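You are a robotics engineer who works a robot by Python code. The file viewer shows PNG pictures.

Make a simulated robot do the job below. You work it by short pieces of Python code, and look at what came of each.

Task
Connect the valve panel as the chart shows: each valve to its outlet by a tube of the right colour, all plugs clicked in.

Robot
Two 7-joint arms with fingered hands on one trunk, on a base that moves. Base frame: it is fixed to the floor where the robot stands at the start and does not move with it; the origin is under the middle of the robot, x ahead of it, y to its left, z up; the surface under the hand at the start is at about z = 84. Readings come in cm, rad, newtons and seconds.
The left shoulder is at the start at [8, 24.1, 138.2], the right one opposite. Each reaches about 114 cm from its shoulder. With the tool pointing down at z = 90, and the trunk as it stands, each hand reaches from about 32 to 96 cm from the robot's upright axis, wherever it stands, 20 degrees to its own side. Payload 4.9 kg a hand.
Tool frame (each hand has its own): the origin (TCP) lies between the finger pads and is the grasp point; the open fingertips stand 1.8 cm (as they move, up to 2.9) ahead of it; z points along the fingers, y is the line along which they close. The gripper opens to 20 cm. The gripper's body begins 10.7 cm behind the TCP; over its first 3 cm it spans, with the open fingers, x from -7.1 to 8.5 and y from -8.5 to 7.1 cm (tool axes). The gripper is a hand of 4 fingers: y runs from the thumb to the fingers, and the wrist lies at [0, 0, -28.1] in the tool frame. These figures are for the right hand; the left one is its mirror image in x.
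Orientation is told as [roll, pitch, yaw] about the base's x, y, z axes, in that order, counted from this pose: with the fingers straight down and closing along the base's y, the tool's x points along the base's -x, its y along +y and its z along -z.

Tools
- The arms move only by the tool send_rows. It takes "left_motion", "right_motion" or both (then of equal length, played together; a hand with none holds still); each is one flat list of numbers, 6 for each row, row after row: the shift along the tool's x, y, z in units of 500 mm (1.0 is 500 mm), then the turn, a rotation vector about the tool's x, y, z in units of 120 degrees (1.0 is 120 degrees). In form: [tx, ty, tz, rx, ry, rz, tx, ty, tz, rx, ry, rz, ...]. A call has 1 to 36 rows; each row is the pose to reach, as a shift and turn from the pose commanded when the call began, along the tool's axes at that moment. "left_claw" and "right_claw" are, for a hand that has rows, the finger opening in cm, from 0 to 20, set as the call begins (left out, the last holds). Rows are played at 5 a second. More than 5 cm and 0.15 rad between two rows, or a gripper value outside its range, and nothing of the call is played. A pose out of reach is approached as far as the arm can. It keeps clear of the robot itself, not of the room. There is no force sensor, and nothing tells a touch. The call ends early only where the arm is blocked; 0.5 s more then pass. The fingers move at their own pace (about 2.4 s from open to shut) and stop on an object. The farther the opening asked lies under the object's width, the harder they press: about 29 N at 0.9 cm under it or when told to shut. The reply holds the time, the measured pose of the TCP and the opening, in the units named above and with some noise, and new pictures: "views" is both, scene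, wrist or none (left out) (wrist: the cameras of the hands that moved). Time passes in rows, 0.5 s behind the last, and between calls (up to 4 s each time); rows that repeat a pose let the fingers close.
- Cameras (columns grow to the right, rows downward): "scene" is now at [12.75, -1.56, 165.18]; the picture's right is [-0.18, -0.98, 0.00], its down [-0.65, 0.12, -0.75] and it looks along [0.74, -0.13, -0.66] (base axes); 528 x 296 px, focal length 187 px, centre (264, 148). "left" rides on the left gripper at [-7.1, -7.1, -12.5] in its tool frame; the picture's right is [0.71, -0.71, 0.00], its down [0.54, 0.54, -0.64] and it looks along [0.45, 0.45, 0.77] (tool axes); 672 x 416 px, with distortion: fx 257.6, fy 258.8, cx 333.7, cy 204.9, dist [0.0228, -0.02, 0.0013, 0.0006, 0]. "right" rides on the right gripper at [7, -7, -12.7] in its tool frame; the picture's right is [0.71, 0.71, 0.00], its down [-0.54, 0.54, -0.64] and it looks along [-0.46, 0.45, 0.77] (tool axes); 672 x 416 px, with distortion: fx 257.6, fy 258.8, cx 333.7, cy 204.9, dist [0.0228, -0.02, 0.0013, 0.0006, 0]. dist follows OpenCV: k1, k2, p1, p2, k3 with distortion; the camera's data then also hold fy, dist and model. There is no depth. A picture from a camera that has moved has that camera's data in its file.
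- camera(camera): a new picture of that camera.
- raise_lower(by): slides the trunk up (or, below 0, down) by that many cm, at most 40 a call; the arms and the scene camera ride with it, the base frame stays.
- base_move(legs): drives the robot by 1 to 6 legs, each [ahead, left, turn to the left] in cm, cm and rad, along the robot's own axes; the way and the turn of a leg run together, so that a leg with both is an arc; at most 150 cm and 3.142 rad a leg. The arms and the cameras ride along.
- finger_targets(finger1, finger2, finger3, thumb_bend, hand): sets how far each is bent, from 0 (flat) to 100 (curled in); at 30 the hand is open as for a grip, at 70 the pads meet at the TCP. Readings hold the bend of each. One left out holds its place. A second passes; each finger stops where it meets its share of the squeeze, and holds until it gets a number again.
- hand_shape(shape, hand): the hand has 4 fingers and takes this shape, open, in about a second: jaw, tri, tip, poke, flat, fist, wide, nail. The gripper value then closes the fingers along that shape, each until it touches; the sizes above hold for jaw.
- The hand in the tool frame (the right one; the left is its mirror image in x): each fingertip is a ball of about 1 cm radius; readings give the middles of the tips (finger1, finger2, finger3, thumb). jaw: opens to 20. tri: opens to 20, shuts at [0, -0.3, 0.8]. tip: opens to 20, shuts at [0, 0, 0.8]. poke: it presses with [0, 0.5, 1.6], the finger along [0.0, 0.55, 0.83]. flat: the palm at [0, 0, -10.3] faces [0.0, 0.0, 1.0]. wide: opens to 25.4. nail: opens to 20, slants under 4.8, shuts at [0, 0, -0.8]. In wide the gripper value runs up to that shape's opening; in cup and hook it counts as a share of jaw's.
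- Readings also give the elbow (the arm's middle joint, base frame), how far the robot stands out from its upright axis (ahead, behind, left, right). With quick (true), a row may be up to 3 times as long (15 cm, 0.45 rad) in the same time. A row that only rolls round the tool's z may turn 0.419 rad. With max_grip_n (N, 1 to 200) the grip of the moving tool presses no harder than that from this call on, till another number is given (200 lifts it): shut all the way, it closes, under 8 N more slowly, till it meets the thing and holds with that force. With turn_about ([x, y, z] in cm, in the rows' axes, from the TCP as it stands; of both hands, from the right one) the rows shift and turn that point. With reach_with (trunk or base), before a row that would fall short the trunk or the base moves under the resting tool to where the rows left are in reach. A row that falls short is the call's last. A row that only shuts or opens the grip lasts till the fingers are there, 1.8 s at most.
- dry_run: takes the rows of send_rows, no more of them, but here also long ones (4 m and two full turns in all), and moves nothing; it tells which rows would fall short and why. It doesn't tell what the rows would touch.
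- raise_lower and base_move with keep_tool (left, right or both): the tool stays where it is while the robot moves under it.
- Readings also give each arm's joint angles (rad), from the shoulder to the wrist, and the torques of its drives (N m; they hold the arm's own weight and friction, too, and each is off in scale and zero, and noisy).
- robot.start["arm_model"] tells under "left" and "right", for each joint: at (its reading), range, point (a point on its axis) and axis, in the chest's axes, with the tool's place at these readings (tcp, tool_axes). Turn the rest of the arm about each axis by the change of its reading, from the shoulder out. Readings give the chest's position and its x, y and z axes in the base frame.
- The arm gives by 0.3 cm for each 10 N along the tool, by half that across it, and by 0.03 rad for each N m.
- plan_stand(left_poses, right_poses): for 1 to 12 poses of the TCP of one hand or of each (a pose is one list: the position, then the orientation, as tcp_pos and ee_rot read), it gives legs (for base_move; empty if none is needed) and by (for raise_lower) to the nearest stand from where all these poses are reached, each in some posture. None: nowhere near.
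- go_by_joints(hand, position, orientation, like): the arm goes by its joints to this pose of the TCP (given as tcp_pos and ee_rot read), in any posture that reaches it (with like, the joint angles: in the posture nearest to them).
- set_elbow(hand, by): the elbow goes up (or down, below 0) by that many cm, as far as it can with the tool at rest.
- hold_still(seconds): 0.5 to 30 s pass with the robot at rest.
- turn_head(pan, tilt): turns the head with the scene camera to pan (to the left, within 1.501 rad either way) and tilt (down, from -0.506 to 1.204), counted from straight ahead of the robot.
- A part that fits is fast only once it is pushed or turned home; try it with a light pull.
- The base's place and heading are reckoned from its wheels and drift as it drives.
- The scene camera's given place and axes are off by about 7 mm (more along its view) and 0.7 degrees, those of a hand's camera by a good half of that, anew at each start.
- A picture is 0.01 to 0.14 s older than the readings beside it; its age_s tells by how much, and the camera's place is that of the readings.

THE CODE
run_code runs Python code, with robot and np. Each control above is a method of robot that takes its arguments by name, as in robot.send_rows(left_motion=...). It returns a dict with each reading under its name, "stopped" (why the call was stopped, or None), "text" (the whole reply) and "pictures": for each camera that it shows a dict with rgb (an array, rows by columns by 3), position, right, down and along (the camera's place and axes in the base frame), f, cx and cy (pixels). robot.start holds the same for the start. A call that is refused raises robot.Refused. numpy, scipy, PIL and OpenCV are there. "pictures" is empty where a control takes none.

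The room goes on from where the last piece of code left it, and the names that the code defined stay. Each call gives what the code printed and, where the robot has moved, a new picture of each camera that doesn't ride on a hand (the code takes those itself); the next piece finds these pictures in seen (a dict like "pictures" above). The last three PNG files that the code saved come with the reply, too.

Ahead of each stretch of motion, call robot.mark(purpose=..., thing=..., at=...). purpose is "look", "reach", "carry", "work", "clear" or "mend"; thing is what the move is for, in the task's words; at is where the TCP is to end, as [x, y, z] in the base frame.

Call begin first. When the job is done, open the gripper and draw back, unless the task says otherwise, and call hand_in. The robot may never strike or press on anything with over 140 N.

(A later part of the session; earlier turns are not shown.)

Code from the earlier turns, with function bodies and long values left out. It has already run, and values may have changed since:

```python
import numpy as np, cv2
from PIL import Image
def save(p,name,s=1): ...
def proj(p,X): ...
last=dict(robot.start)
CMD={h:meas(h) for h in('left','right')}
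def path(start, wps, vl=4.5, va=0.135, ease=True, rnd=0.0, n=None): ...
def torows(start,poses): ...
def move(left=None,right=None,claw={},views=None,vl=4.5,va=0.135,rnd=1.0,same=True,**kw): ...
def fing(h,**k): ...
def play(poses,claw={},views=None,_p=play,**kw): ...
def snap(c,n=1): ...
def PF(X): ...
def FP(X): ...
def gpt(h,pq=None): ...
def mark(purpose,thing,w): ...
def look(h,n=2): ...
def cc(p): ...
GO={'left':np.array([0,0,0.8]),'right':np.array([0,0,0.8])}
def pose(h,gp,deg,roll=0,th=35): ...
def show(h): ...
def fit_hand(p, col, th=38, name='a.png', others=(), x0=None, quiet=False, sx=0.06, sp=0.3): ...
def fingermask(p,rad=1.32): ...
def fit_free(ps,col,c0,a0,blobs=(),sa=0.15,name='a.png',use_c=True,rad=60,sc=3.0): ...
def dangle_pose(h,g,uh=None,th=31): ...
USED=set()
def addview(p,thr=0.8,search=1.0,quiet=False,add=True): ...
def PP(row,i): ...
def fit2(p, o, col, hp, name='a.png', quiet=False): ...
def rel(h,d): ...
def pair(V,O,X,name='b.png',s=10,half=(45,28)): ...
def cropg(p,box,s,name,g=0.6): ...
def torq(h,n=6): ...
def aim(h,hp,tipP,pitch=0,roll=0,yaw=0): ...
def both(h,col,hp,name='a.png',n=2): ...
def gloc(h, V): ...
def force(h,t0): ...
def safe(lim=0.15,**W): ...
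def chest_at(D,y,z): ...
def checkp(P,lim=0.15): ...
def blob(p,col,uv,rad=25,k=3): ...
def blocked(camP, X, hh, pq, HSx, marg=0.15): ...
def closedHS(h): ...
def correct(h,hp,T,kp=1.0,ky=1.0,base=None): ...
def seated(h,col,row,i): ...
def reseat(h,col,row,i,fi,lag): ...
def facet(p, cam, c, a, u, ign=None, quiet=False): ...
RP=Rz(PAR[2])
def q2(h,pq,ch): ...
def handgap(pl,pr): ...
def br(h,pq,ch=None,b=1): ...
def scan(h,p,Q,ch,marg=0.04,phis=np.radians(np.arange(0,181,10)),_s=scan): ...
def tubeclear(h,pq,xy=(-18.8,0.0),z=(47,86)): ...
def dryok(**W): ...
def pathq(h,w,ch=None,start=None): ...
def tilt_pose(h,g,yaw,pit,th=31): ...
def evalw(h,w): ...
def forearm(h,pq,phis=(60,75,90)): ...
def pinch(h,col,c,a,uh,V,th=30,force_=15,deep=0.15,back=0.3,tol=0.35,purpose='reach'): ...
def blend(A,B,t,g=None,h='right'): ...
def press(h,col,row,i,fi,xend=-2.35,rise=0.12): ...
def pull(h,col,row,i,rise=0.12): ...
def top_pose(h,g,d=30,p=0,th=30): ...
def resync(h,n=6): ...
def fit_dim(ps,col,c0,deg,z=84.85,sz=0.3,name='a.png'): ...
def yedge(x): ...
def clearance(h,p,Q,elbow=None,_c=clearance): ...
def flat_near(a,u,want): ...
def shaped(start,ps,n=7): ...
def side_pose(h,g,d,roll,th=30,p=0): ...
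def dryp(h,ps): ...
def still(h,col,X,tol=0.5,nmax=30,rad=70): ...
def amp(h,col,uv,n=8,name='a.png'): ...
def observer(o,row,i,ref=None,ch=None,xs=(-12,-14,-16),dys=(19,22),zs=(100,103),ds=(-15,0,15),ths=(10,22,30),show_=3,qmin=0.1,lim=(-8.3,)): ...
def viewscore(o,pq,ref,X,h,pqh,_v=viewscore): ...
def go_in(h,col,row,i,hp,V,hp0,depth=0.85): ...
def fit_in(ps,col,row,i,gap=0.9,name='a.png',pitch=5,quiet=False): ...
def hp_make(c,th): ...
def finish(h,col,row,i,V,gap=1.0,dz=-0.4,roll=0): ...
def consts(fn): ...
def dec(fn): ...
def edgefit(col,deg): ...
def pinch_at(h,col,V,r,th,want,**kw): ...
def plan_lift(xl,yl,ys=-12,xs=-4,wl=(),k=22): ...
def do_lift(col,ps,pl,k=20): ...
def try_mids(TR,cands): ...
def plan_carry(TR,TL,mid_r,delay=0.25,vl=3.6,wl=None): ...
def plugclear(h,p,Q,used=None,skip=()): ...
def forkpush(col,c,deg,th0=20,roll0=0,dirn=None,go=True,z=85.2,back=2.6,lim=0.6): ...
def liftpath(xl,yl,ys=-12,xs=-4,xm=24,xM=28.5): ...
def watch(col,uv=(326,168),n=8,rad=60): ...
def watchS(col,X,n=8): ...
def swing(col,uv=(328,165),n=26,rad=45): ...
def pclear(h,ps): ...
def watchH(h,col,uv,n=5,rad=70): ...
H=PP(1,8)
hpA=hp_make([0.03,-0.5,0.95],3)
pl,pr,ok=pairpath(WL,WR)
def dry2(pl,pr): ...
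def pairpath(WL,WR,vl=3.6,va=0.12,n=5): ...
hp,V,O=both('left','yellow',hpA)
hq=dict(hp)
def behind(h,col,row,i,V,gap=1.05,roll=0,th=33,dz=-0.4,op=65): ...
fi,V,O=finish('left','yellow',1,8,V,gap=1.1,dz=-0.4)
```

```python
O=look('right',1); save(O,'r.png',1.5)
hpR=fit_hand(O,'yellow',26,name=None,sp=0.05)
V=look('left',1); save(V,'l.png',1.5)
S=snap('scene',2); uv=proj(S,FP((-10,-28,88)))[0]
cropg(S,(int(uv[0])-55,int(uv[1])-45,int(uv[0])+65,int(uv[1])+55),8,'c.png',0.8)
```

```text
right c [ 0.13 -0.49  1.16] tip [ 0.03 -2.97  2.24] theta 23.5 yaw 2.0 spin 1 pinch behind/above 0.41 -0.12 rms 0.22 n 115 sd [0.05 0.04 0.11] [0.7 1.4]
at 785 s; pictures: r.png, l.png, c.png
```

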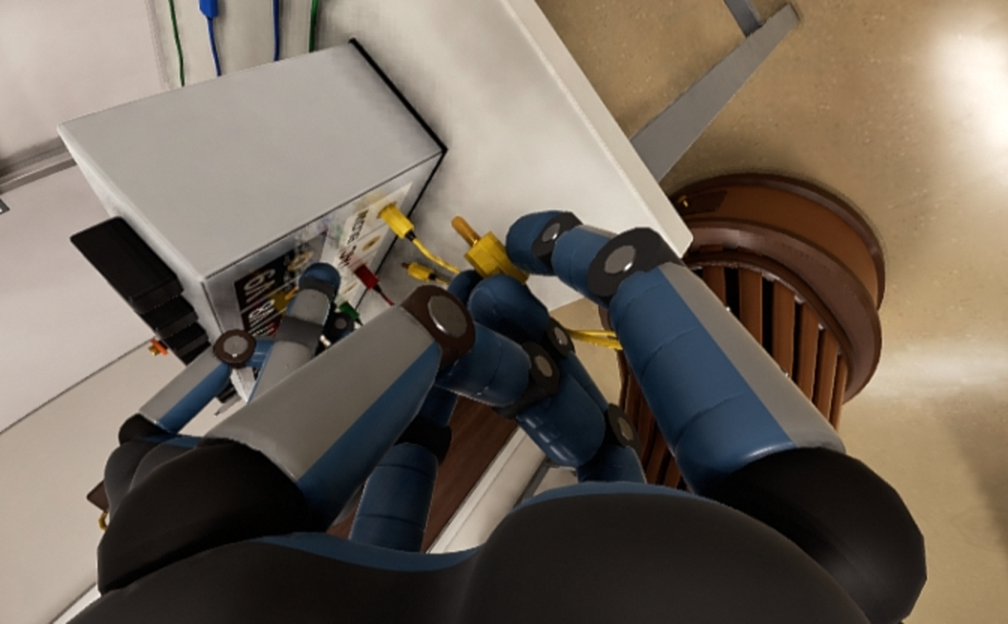

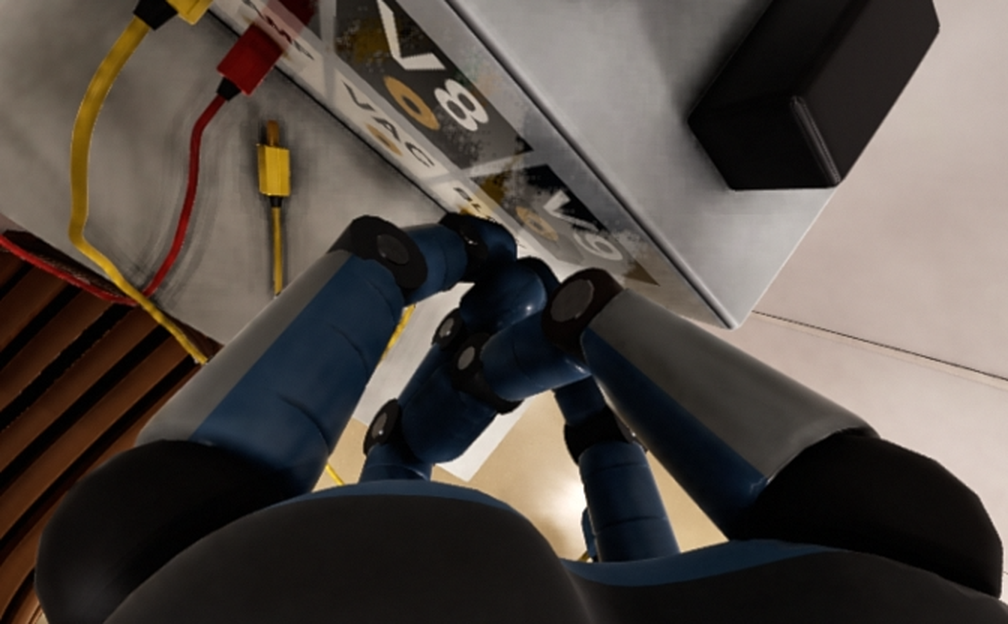

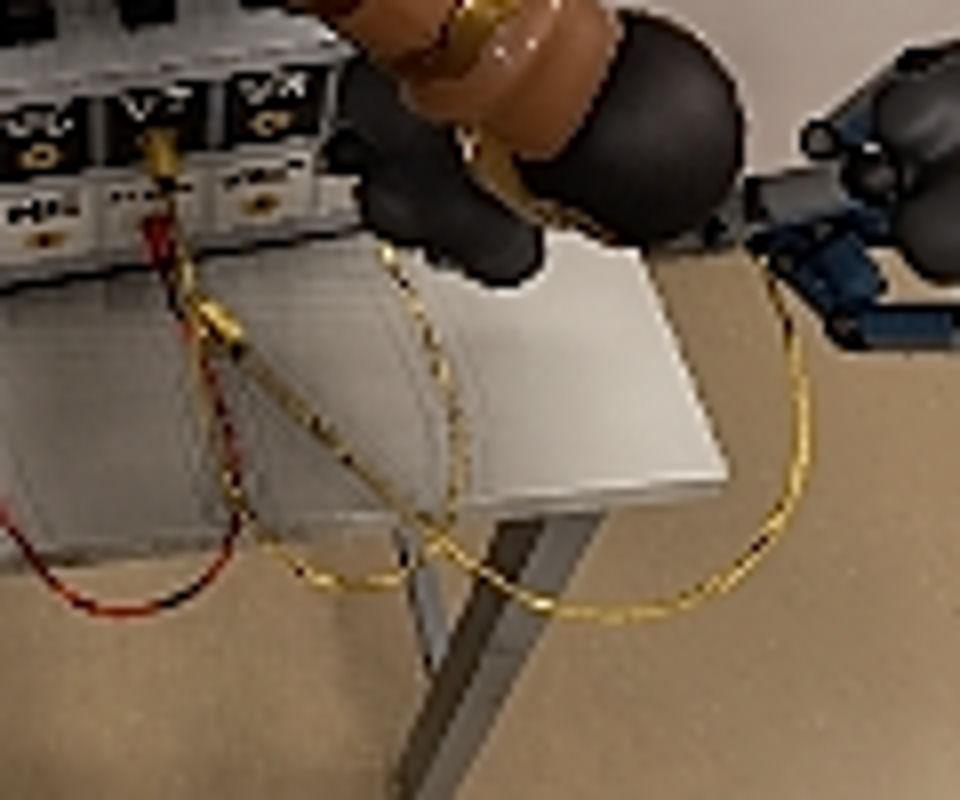

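```python
DL=dangle_pose('left',(-9.6,-14.5,113.5))
wl=[rel('left',(-2.5,0,2)),blend(CMD['left'],DL,0.6,g=np.array([-7.5,-16,108.]),h='left'),DL]
pl=path(CMD['left'],wl,3.2,0.125,rnd=1.5)
w1=[side_pose('right',(-7,-38,106),5,55,26),side_pose('right',(-3.5,-28,120),25,88,28),side_pose('right',(-3.5,-18.5,129),30,90)]
p1=path(CMD['right'],w1,2.8,0.11,rnd=2.0,ease=False)
p2=path(w1[-1],[side_pose('right',(-3.8,-18,161),30,90)],2.6,0.1,ease=False)
pr=[CMD['right']]*4+shaped(CMD['right'],p1+p2)
pl=pl+[pl[-1]]*(len(pr)-len(pl))
print(len(pr),checkp({'left':pl,'right':pr},0.5),dry2(pl,pr),pclear('right',pr),pclear('left',pl))
print([round(np.linalg.norm(gpt('right',pq)-np.array([-4.5,-16,84.7])),1).item() for pq in pr])
```

```text
left 39 rows {'panel': 2.4, 'valves': 4.7} unreach []
right 39 rows {} unreach []
hands gap 5.3 max grip dist 48.0
39 True True {} {}
[29.3, 29.3, 29.3, 29.3, 29.3, 29.3, 29.3, 29.3, 29.4, 29.6, 30.1, 30.6, 31.3, 32.1, 33.1, 34.2, 35.4, 36.7, 38.1, 39.6, 41.2, 43.1, 45.0, 47.2, 49.4, 51.7, 54.2, 56.7, 59.1, 61.6, 64.0, 66.5, 69.0, 71.1, 72.8, 74.2, 75.3, 76.0, 76.3]
at 785 s; pictures: scene
```

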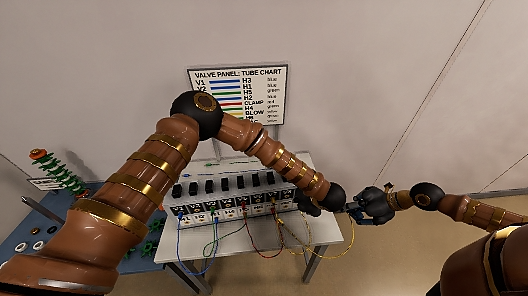

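```python
k=21
mark('mend','yellow tube, its fallen plug',pr)
play({'left':pl[:k],'right':pr[:k]},max_grip_n=15)
fing('left',finger1=62.5,finger3=62.5)
S=snap('scene',1); uv=proj(S,FP((-10,-18,100)))[0]
cropg(S,(int(uv[0])-65,int(uv[1])-55,int(uv[0])+65,int(uv[1])+55),7,'c.png',0.8)
```

```text
left off by [0.07 0.19 0.23] [ 0. -0. -0.]
left [66.0, 81.0, 66.0, 100.0] [[-2.16, 0.07, 0.68], [0.04, -0.45, -1.62], [2.11, 0.0, 0.65], [-0.04, 3.35, -5.31]] 5.72
at 792 s; pictures: scene, c.png
```

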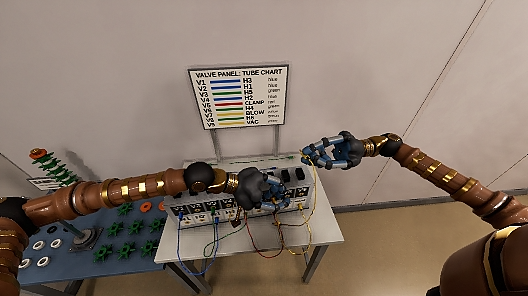

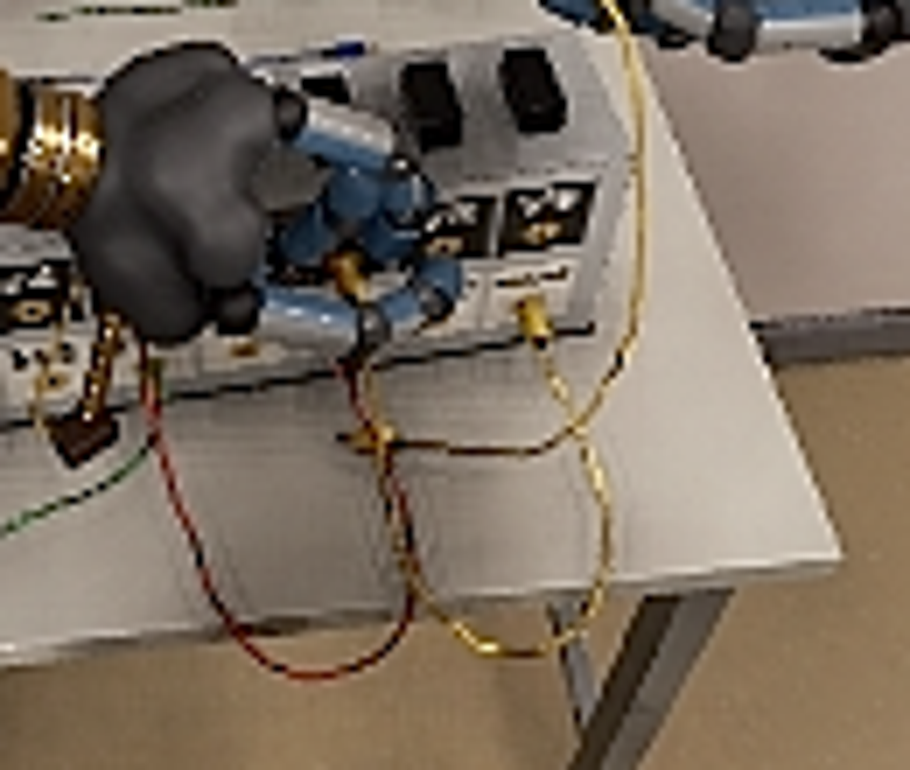

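```python
play({'right':pr[k:]})
show('left')
Va=watchH('left','yellow',(322,165),n=5,rad=50); save(Va,'l.png',1.5)
S=snap('scene',1); uv=proj(S,FP((-9.6,-19.5,113.4)))[0]; print(uv)
cropg(S,(int(uv[0])-30,int(uv[1])-25,int(uv[0])+30,int(uv[1])+25),10,'c.png',0.9)
```

```text
left grip [ -9.66 -14.35 113.72] q [ 0.78  1.32 -1.76  2.29  1.34 -0.57 -0.1 ] elbow [-16.01  51.6  128.88] tips [[-2.94, 0.02, 0.83], [0.07, -0.5, -1.47], [2.97, 0.01, 0.86], [-0.04, 3.35, -5.31]]
[[344.2, 164.6], [338.2, 165.1], [333.9, 165.1], [331.2, 164.7], [328.7, 164.7]]
[297.05 194.72]
at 798 s; pictures: scene, l.png, c.png
```

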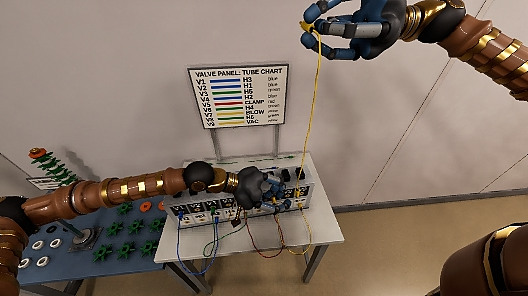

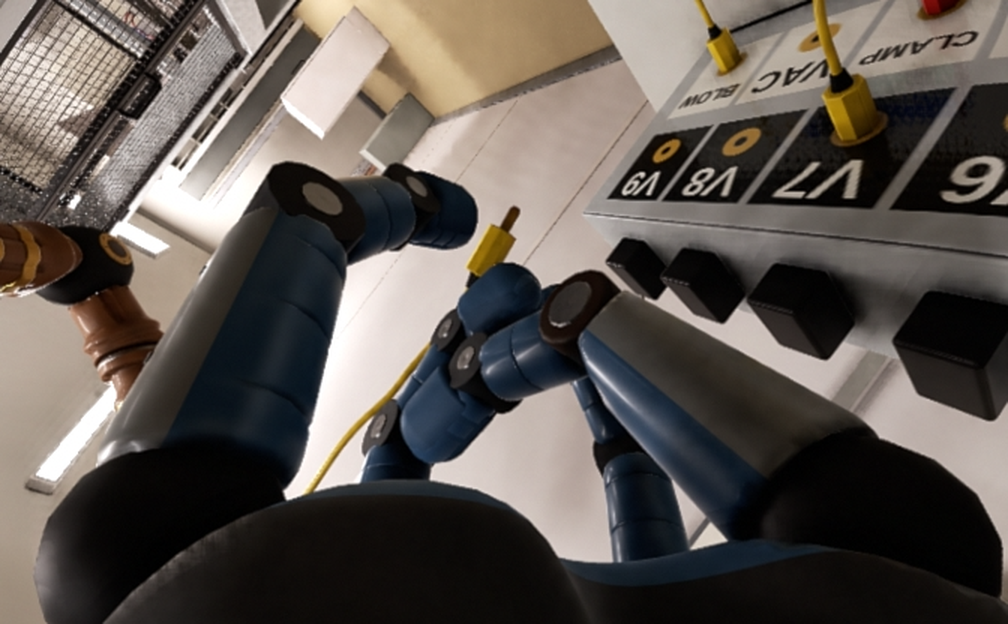

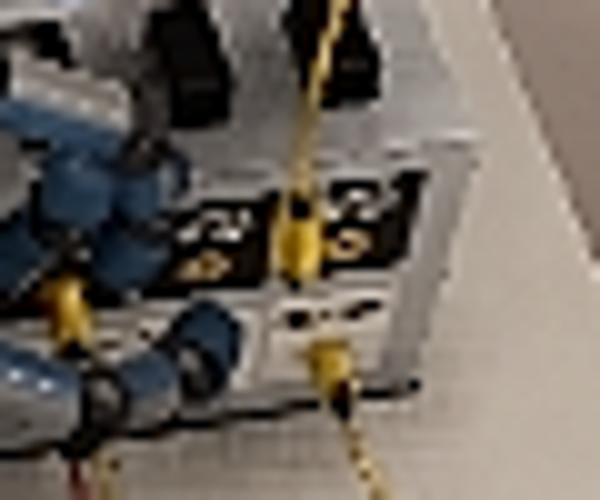

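```python
Va=watchH('left','yellow',(326,165),n=4,rad=50)
r=fit_free([Va],'yellow',(-9.2,-19.5,113.4),(0,0,-1),sa=0.2,sc=1.0,use_c=True)
c,a,u=r
print(facet(Va,cc(Va),FP(c),RP@a,RP@u,fingermask(Va)))
```

```text
[[320.2, 161.1], [320.2, 161.0], [320.1, 161.1], [320.2, 160.9]]
yellow [ -9.71 -19.48 113.16] a [-0.14 -0.06 -0.99] u [-0.16  0.99 -0.04] rms 0.1 n 97 sd [0.08 0.16 0.03] [0.5 2.4 7.3]
facet: turn -1.2 contrast 2.1 rows 4
(array([ 0.6 ,  0.8 , -0.03]), np.float64(2.1057469144336376))
at 804 s; pictures: a.png
```

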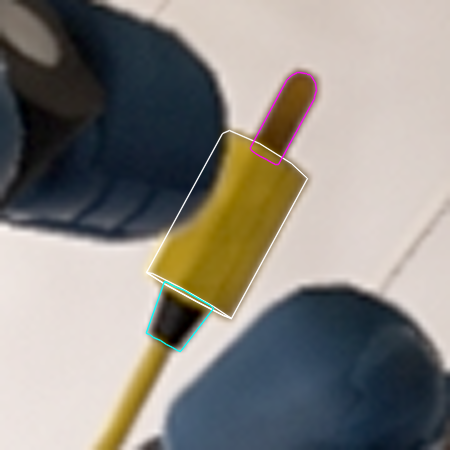

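```python
hpL=pinch('left','yellow',c,a,np.array([-0.15,0.99,-0.04]),Va,th=32,deep=0.3,back=0.35,tol=0.28,pre=2.3,purpose='mend')
VR=look('right',1); hpR=fit_hand(VR,'yellow',14,name='c.png',sp=0.05,x0=[0,-0.4,1.1,np.radians(8),0,0])
```

```text
left 4 rows {} unreach [] end [ 30 120]
hands gap 29.6 max grip dist 47.7
left off by [0.13 0.07 0.28] [-0.    0.   -0.01]
left c [-0.02 -0.36  1.02] tip [ 0.   -2.64  2.47] theta 32.4 yaw -0.4 spin -2 pinch behind/above 0.41 -0.05 rms 0.13 n 137 sd [0.04 0.03 0.09] [0.5 1.1]
offset x,along,up -0.02 0.07 -0.3
left [67.0, 81.0, 67.0, 100.0] [[-1.81, -0.03, 0.85], [0.05, -0.6, -1.5], [1.78, -0.01, 0.94], [-0.04, 3.35, -5.31]] 5.71
spacing 3.15 [[-1.62, 0.0, 1.03], [0.01, -0.43, -1.55], [1.53, -0.02, 1.02], [-0.04, 3.35, -5.31]]
left c [-0.02 -0.26  1.57] tip [ 0.26 -2.55  2.97] theta 31.3 yaw -5.9 spin 0 pinch behind/above 0.5 0.33 rms 0.29 n 105 sd [0.06 0.04 0.13] [0.6 1.2]
facet: turn 13.7 contrast 1.2 rows 4
right c [ 0.08 -0.55  1.13] tip [-0.33 -3.15  1.74] theta 13.0 yaw 8.7 spin 3 pinch behind/above 0.48 -0.08 rms 0.21 n 118 sd [0.05 0.03 0.1 ] [1.1 1.9]
at 816 s; pictures: scene, a.png, b.png, c.png
```

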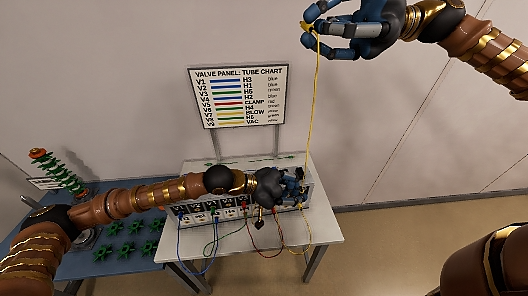

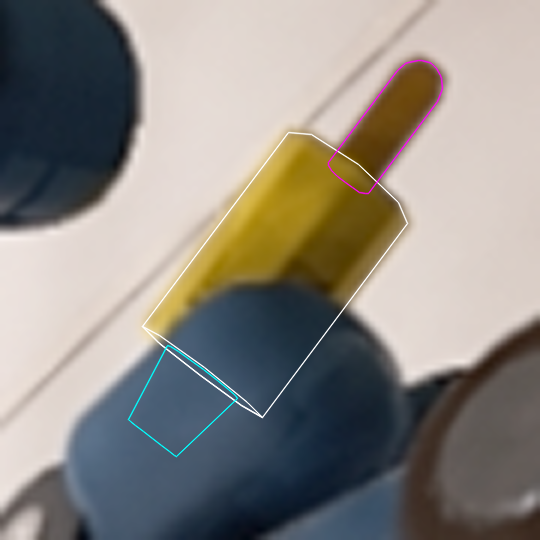

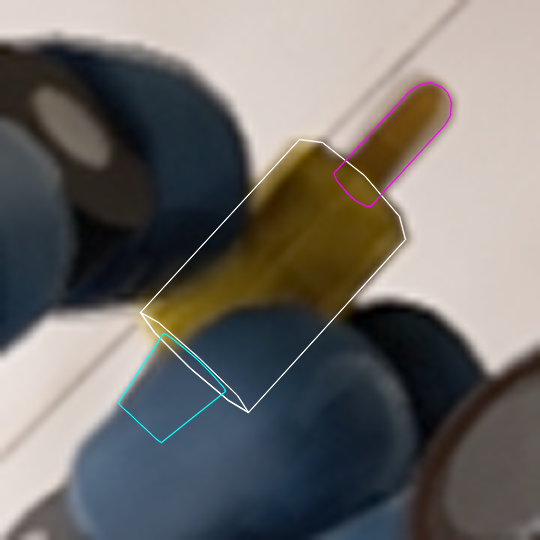

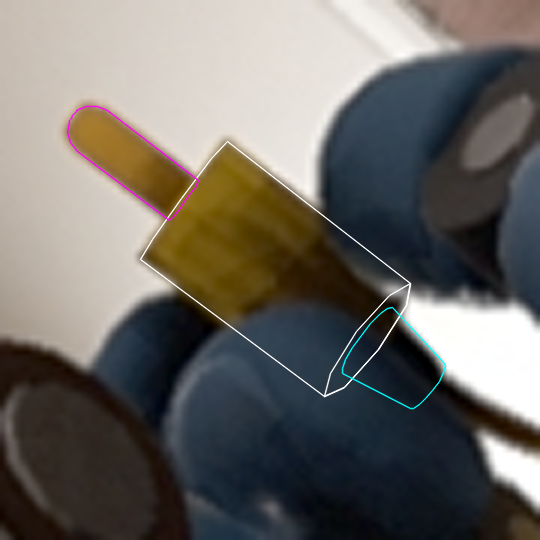

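```python
VL=look('left',2); hpL=fit_hand(VL,'yellow',31,name='b.png',sp=0.05,x0=hpL['x']); print(VL['tips'])
hpL2=fit_hand(VL,'yellow',31,name='a.png',sp=0.3)
```

```text
left c [-0.02 -0.28  1.55] tip [ 0.27 -2.56  2.96] theta 31.7 yaw -6.3 spin 1 pinch behind/above 0.5 0.3 rms 0.18 n 104 sd [0.06 0.04 0.13] [0.6 1.1]
[[-1.62  0.    1.03]
 [ 0.01 -0.43 -1.55]
 [ 1.53 -0.02  1.02]
 [-0.04  3.35 -5.31]]
left c [-0.03 -0.29  1.53] tip [ 0.27 -2.56  2.95] theta 31.9 yaw -6.2 spin 1 pinch behind/above 0.5 0.28 rms 0.22 n 104 sd [0.06 0.04 0.13] [0.6 1.2]
at 816 s; pictures: b.png, a.png
```

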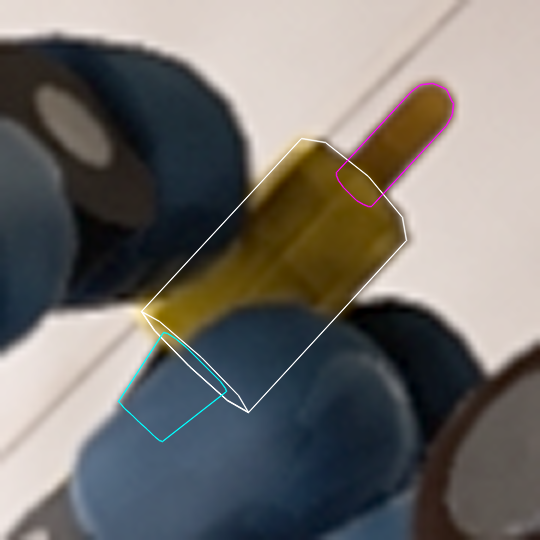

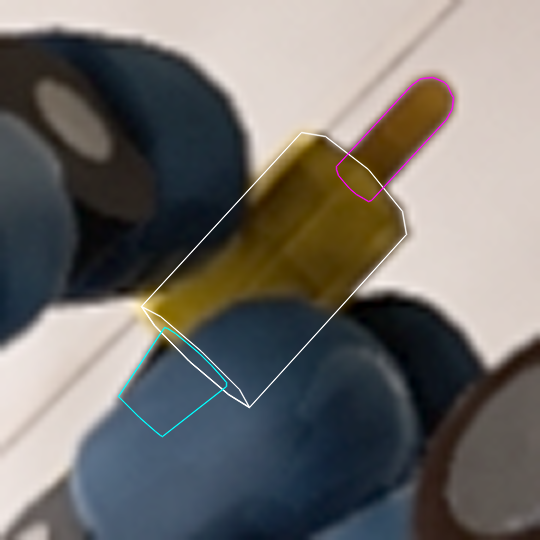

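```python
mark('mend','yellow tube, its plug',[CMD['left']])
fing('left',finger1=63,finger3=63)
Va=watchH('left','yellow',(345,165),n=3,rad=50)
cP=PF(VL['tool'][0]+VL['tool'][1]@hpL['c'])
r=fit_free([Va],'yellow',cP,a,sa=0.2,sc=0.5,use_c=False)
print(cP); c,a,u=r
print(facet(Va,cc(Va),FP(c),RP@a,RP@u,fingermask(Va)))
```

```text
left [61.0, 80.0, 63.0, 100.0] [[-2.8, -0.07, 1.31], [0.01, -0.43, -1.55], [2.47, -0.03, 1.09], [-0.04, 3.35, -5.31]] 6.38
[[345.3, 161.3], [345.6, 161.5], [345.4, 161.7]]
yellow [ -9.76 -20.   113.18] a [-0.15 -0.07 -0.99] u [-0.17  0.98 -0.04] rms 0.12 n 139 sd [0.03 0.09 0.02] [0.3 1.2 8.7]
[ -9.59 -20.5  112.95]
facet: turn 2.2 contrast 3.9 rows 6
(array([ 0.63,  0.77, -0.05]), np.float64(3.887221258705795))
at 818 s; pictures: scene, a.png
```

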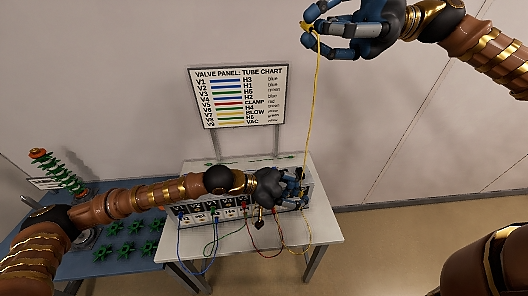

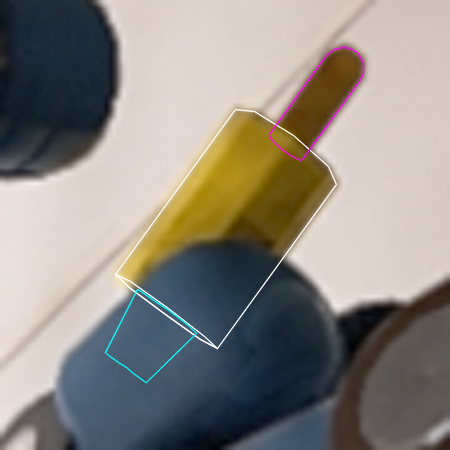

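```python
hpL=pinch('left','yellow',np.array([-9.73,-19.72,113.18]),a,np.array([-0.13,0.99,-0.05]),Va,th=26,deep=0.3,back=0.35,tol=0.3,pre=0.0,purpose='mend')
```

```text
left 1 rows {} unreach [] end [ 30 120]
hands gap 31.1 max grip dist 47.6
left c [ 0.14 -0.49  0.65] tip [ 0.13 -2.91  1.83] theta 26.0 yaw 0.2 spin -3 pinch behind/above 0.36 -0.34 rms 0.24 n 138 sd [0.06 0.04 0.14] [0.6 1.3]
offset x,along,up 0.14 0.02 0.05
left [67.0, 81.0, 67.0, 100.0] [[-1.54, -0.02, 1.03], [-0.07, -0.47, -1.59], [1.6, 0.02, 0.9], [-0.01, 3.2, -5.41]] 5.8
spacing 3.14 [[-1.54, -0.02, 1.03], [-0.07, -0.47, -1.59], [1.6, 0.02, 0.9], [-0.01, 3.2, -5.41]]
left c [ 0.   -0.39  0.92] tip [-0.1  -2.82  2.09] theta 25.6 yaw 2.1 spin -12 pinch behind/above 0.33 -0.21 rms 0.32 n 116 sd [0.06 0.04 0.14] [0.8 1.3]
facet: turn 9.1 contrast 1.9 rows 4
at 829 s; pictures: scene, a.png, b.png
```

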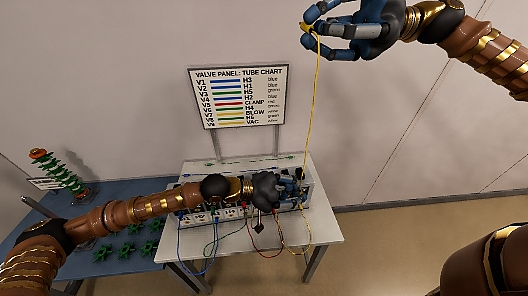

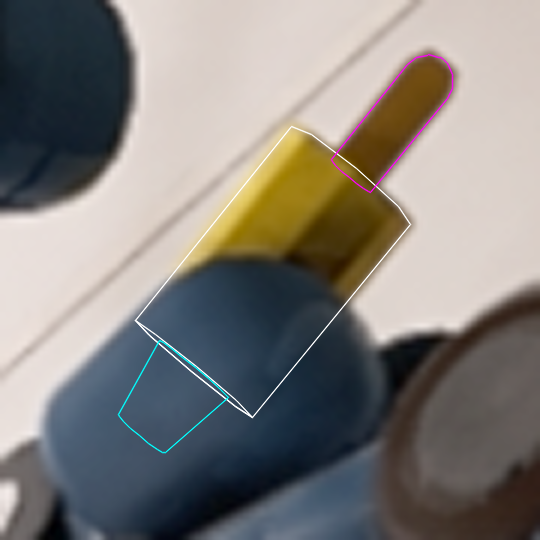

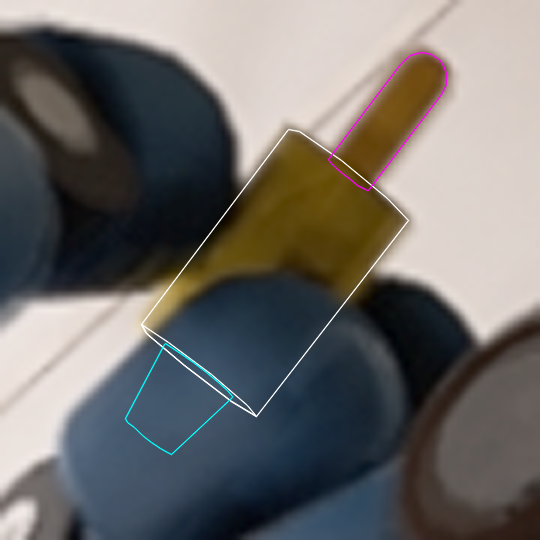

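```python
H=PP(0,7)
hpA=hp_make([0.1,-0.5,1.13],15); a_=hpA['a']+np.array([-0.07,0,0]); hpA['a']=a_/np.linalg.norm(a_); hpA['tip']=hpA['c']+2.7*hpA['a']
TR=aim('right',hpA,H+np.array([-1.3,0,0]),pitch=13,roll=4)
TL=side_pose('left',(-14,H[1]+18,99.5),0,0,22)
A=CMD['left'];B=CMD['right']
WR=[blend(B,TR,0.2,g=np.array([-6,-24,138.])),blend(B,TR,0.5,g=np.array([-7,-25,110.])),blend(B,TR,0.9,g=np.array([-6,-20.2,94.5])),TR]
WL=[blend(A,TL,0.15,g=np.array([-11,-11,112.]),h='left'),blend(A,TL,0.7,g=np.array([-13,-3,104.]),h='left'),TL,TL]
pl,pr,ok=pairpath(WL,WR,n=3)
print(len(pl))
if ok:
    mark('carry','yellow tube, plug to VAC',pr)
    play({'left':pl,'right':pr})
    hp,V,O=both('right','yellow',hpA)
    save(O,'l.png',1.5); print(H)
```

```text
left 28 rows {} unreach []
right 28 rows {'panel': 3.1, 'valves': 5.5, 'table': 3.1} unreach []
hands gap 5.4 max grip dist 46.9
True True {} {(1, 6): (2.8, -1.0), (0, 6): (1.6, 1.4), (0, 8): (1.8, 1.1)}
28
right tip [ -1.32 -18.92  88.62] yaw 1.7 pitch 10.7 | tool tip [-0.06 -3.15  2.15] theta 17.3 behind 0.62 rms 0.36 [115, 53]
[  0.   -19.16  89.02]
at 841 s; pictures: scene, a.png, l.png
```

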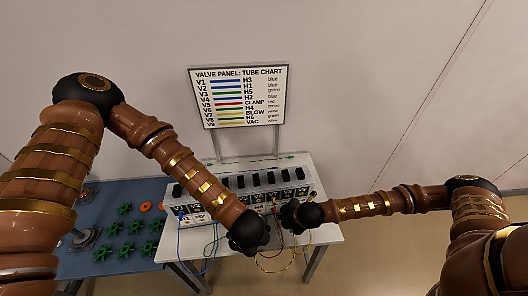

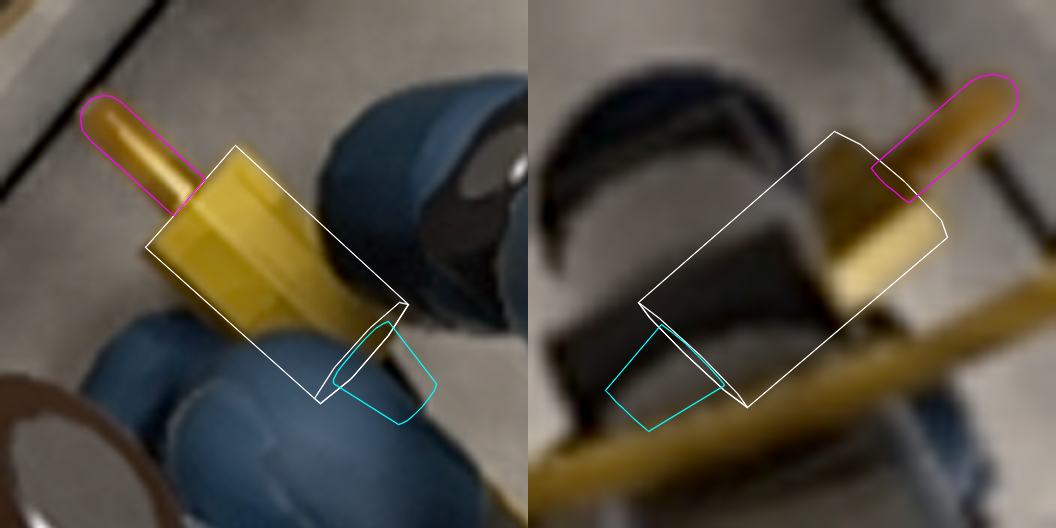

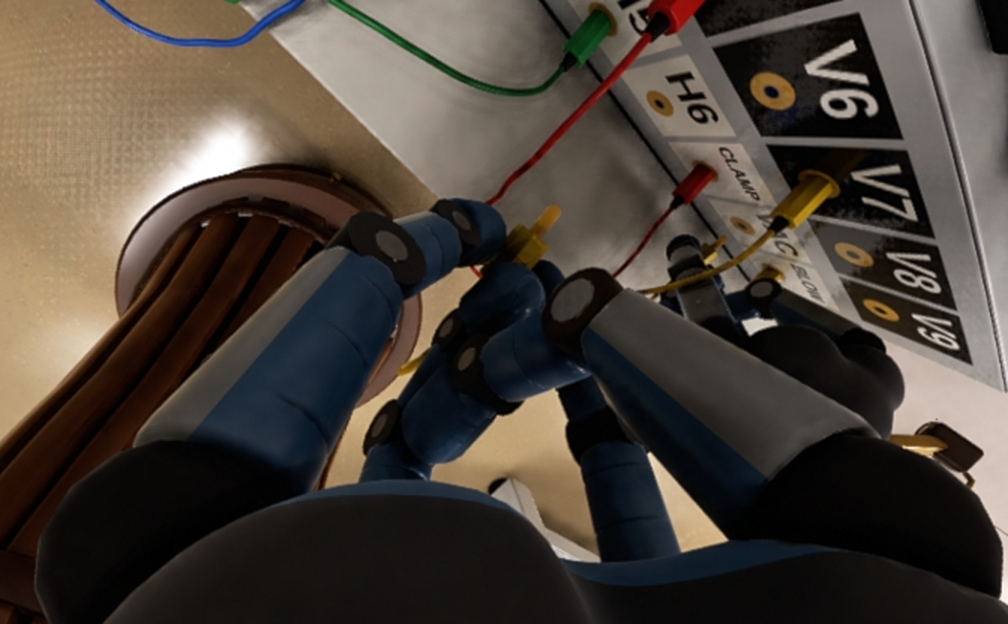

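```python
dec(force); dec(torq); dec(seated)
t0=np.array(last['right_joint torques'])
fi,V,O=go_in('right','yellow',0,7,hp,V,hp,depth=0.65)
print(force('right',t0))
```

```text
force : jac + NULL h call1 =>J; np .array + NULL|self last h '_joint torques' + [] call1 t0 - =>d; np .array + NULL|self blist0 (1, 1, 1, 1, 2.5, 2.5, 2.5) list_extend call1 =>w; np .linalg .lstsq + NULL|self J, w None None bslice2 None btuple2 [] * d, w * None ('rcond',) call_kw 0 [] =>F, F; Rz + NULL PAR 2 [] call1 @ .round + NULL|self 1 call1 return_value
torq : np .mean + NULL|self range + NULL n call1 get_iter _ swap blist0 swap get_iter for_iter =>_; robot .camera + NULL|self h ('camera',) call_kw tk .replace + NULL|self 'left' h call2 [] list_append jump_backward end_for ; swap =>_; 0 call2 return_value swap ; swap =>_; reraise
seated : PP + NULL row, i call2 =>H, h; 'left' bool(==) if_false 'right' jump_forward 'left' =>oh; print + NULL 'force' force + NULL h T0 h [] call2 last h '_fingertips' + [] 0 [] last h '_fingertips' + [] 2 [] call4 ; look + NULL h call1 =>V; look + NULL oh call1 =>O; fit_in + NULL V, O blist2 col, row i 0.2 0 ('gap', 'pitch') call_kw =>fi; pair + NULL V, O H blist0 (-1.5, 0, 0) list_extend + call3 ; fi, V O btuple3 return_value
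right tip [ -1.32 -18.92  88.62] yaw 1.7 pitch 10.7 | tool tip [-0.06 -3.15  2.15] theta 17.3 behind 0.62 rms 0.37 [115]
right 1 rows {'panel': 1.1, 'valves': 3.5, 'table': 4.2} unreach [] end [ 30 120]
hands gap 6.1 max grip dist 23.6
gap 1.37 yaw -3.6 pitch 3.5 rear [ -3.85 -18.92  88.78] grip pt [ -2.81 -18.89  89.48] rms 0.15 [13, 0] shift [0.01 0.02 0.01]
[[1.65, 0.08, 1.06], [0.05, -0.54, -1.57], [-1.39, 0.13, 1.12], [0.06, 3.23, -5.32]] [ -2.72 -19.02  89.6 ] [ -2.55 -19.19  89.56]
[ 3.9 -0.2  0.2]
at 843 s; pictures: scene, a.png, b.png
```

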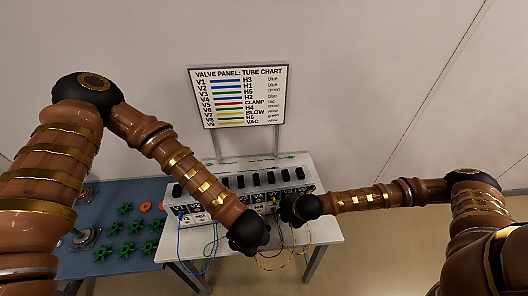

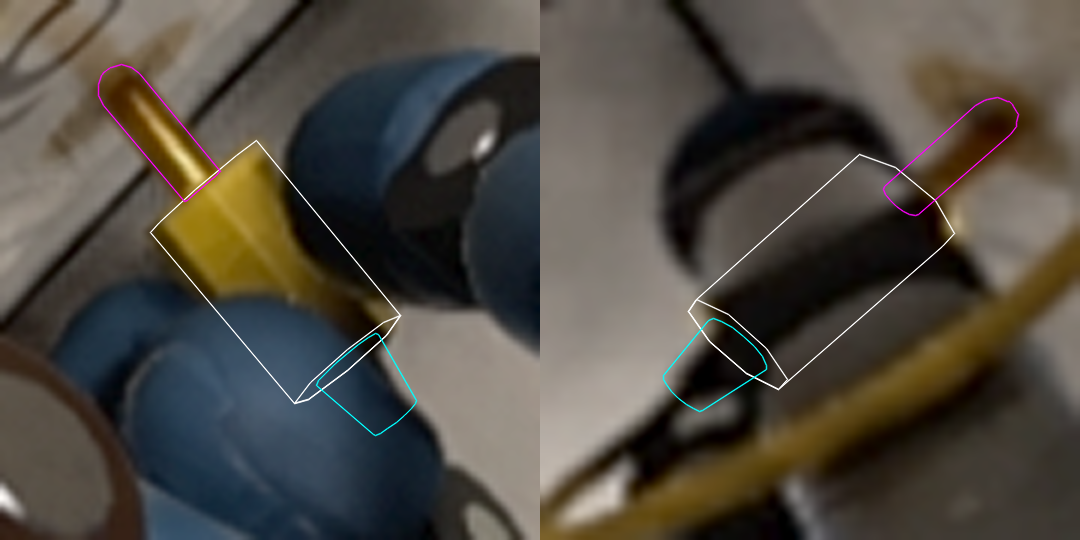

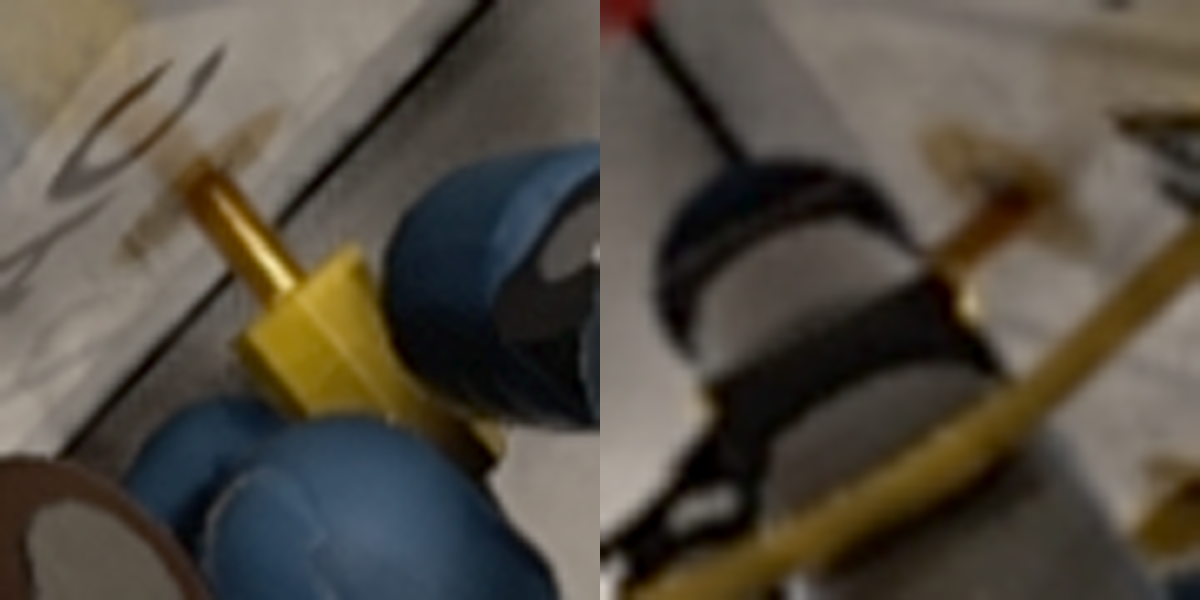

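```python
V=look('right',2);O=look('left',2)
h0=hp_make([0.1,-0.1,1.1],25)
h2=fit2(V,O,'yellow',h0)
def marked(p,pts,ctr,s=22,half=(22,16)):
    cam=cc(p); u0=proj(cam,FP(ctr))[0]; x0=int(u0[0])-half[0]; y0=int(u0[1])-half[1]
    im=Image.fromarray(np.clip(255*(p['rgb'][y0:y0+2*half[1],x0:x0+2*half[0]]/255.)**0.7,0,255).astype('uint8')).resize((2*half[0]*s,2*half[1]*s),Image.BICUBIC)
    from PIL import ImageDraw
    d=ImageDraw.Draw(im)
    for P,colr in pts:
        q=(proj(cam,np.array([FP(x) for x in P]))-[x0-0.5,y0-0.5])*s
        d.line([tuple(x) for x in q],fill=colr,width=1)
    return np.array(im)
def ring(H,r): return [H+np.array([0,r*np.cos(t),r*np.sin(t)]) for t in np.linspace(0,2*np.pi,25)]
def portview(V,O,H,name='b.png'):
    pts=[(ring(H,1.0),'cyan'),(ring(H,0.3),'lime'),([H,H+np.array([-1.4,0,0])],'red')]
    Image.fromarray(np.hstack([marked(p,pts,H+np.array([-0.4,0,0]),s=13,half=(22,18)) for p in (V,O)])).save(name)
portview(V,O,H)
```

```text
right tip [  0.15 -19.3   89.15] yaw -5.9 pitch 4.2 | tool tip [ 0.25 -2.48  2.42] theta 23.1 behind 0.20 rms 0.48 [97, 27]
at 843 s; pictures: a.png, b.png
```

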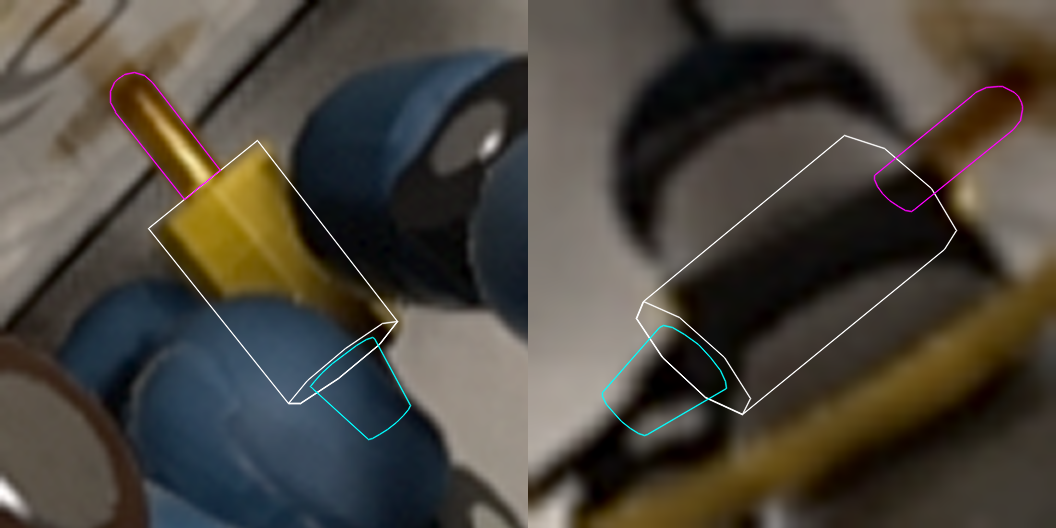

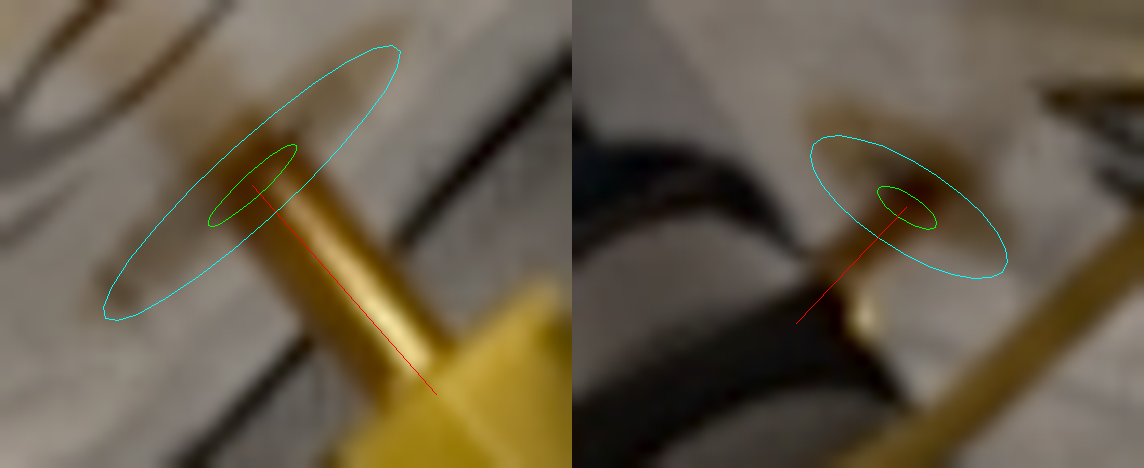

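```python
dec(both); dec(addview)
mark('work','yellow tube, plug into its port',[rel('right',(-0.75,0,-0.2))])
move(right=[rel('right',(-0.75,0,-0.2))],vl=0.5)
hp,V,O=both('right','yellow',h2)
portview(V,O,H)
```

```text
both : h 'left' bool(==) if_false 'right' jump_forward 'left' =>oh; look + NULL h, n call2 =>V; look + NULL oh, n call2 =>O; addview + NULL V True False ('quiet', 'add') call_kw ; addview + NULL O True False ('quiet', 'add') call_kw ; len + NULL O 'ports' [] call1 2 bool(<) if_false addview + NULL O 0.68 True False ('thr', 'quiet', 'add') call_kw ; fit2 + NULL V, O col, hp name True ('name', 'quiet') call_kw V, O btuple3 return_value
addview : cc + NULL p call1 =>q; blist0 =>o; (0, 1) get_iter for_iter =>row; range + NULL 9 call1 get_iter for_iter =>i; port + NULL PAR row, i call3 =>X, X; q 'position' [] - =>d; row, i btuple2 USED contains_op if_true d Rz + NULL PAR 2 [] call1 ex @ @ 0.13 np .linalg .norm + NULL|self d call1 * bool(<) if_true np .linalg .norm + NULL|self d call1 50 bool(>) if_false jump_backward find_port + NULL q, X PAR 2 [] search call4 =>r; r to_bool if_true jump_backward r 1 [] thr bool(>) if_true jump_backward o .append + NULL|self row, i r 0 [] r 1 [] r 2 [] Rz + NULL PAR 2 [] call1 @ btuple5 call1 ; jump_backward end_for ; jump_backward end_for ; o p 'ports' store_subscr o to_bool if_false add to_bool if_false any + NULL p btuple1 <code object <genexpr> at 0x7f make_function set_function_attribute VIEWS get_iter call0 call1 to_bool if_true VIEWS .append + NULL|self p call1 ; quiet to_bool if_true print + NULL p 'h' [] 'ports' ' ' .join + NULL|self <code object <genexpr> at 0x7f make_function o get_iter call0 call1 call3 ; return_const return_const
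right tip [ -0.44 -19.31  89.07] yaw -2.5 pitch 3.3 | tool tip [ 0.14 -2.61  2.4 ] theta 24.4 behind 0.22 rms 0.22 [94, 35]
at 844 s; pictures: scene, a.png, b.png
```

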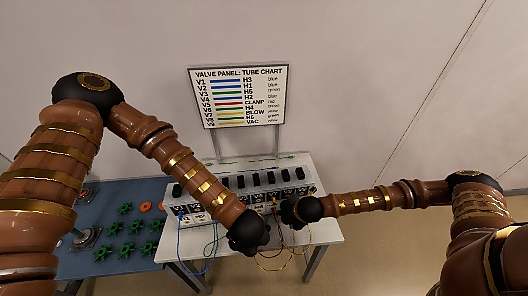

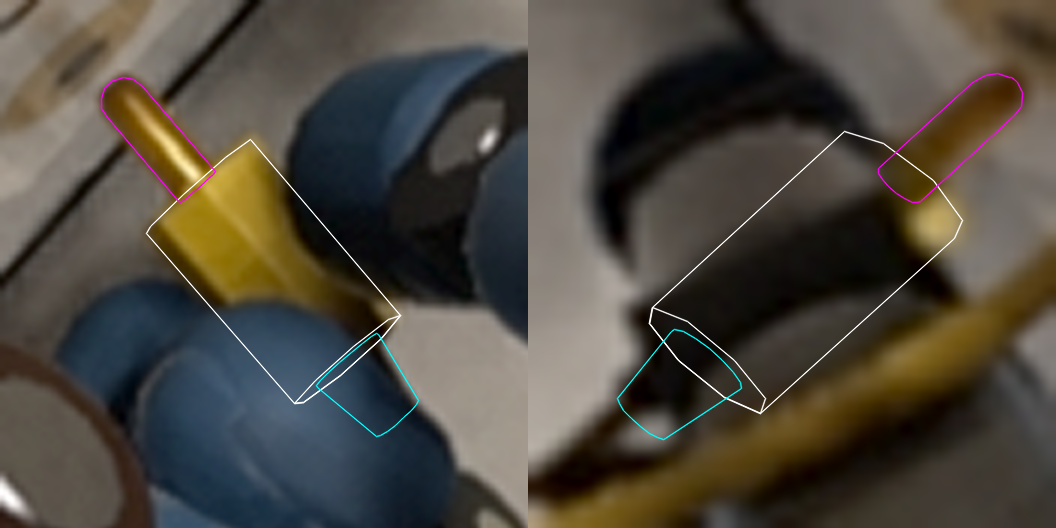

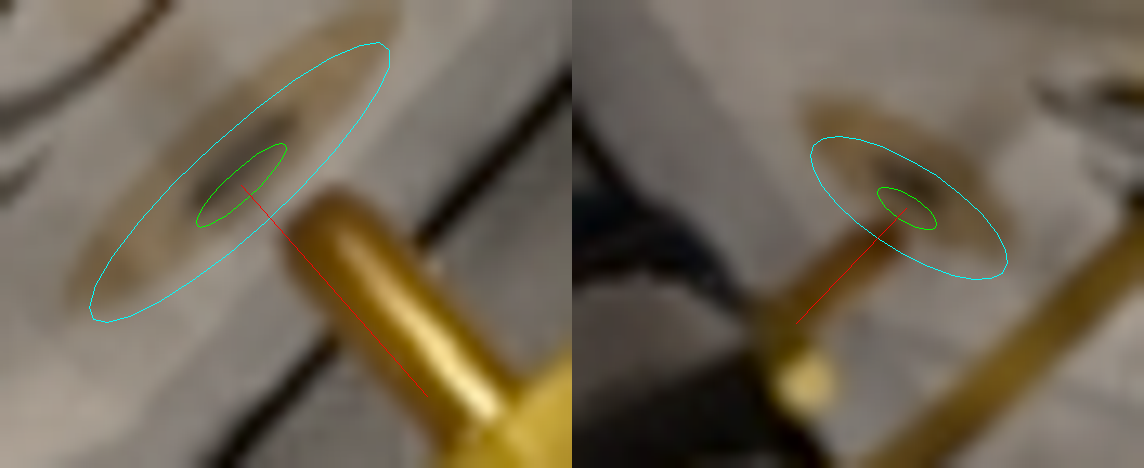

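```python
t0=np.array(last['right_joint torques'])
e=H-hp['tipP']; print(e)
w=[rel('right',(0.1,e[1]-0.02,e[2])),rel('right',(e[0]+0.2,e[1]-0.02,e[2])),rel('right',(e[0]+0.75,e[1]-0.1,e[2]+0.15))]
safe(0.1,right=w)
move(right=w,vl=0.3,rnd=0.3)
V=look('right');O=look('left')
fi=fit_in([V,O],'yellow',0,7,gap=0.95,pitch=1)
print(force('right',t0),last['right_fingertips'])
portview(V,O,H)
```

```text
[ 0.44  0.15 -0.05]
right 1 rows {'panel': 0.7, 'valves': 3.1, 'table': 4.1} unreach [] end [ 30 120]
hands gap 6.3 max grip dist 23.8
right off by [ 0.02  0.34 -0.03] [ 0. -0.  0.]
gap 1.06 yaw -2.7 pitch 1.2 rear [ -3.56 -18.99  88.95] grip pt [ -2.48 -18.88  89.41] rms 0.10 [11, 0] shift [ 0.   -0.02 -0.01]
[3.5 0.1 0.2] [[1.66, 0.06, 1.06], [0.05, -0.54, -1.57], [-1.39, 0.12, 1.14], [-0.05, 3.3, -5.28]]
at 845 s; pictures: scene, a.png, b.png
```

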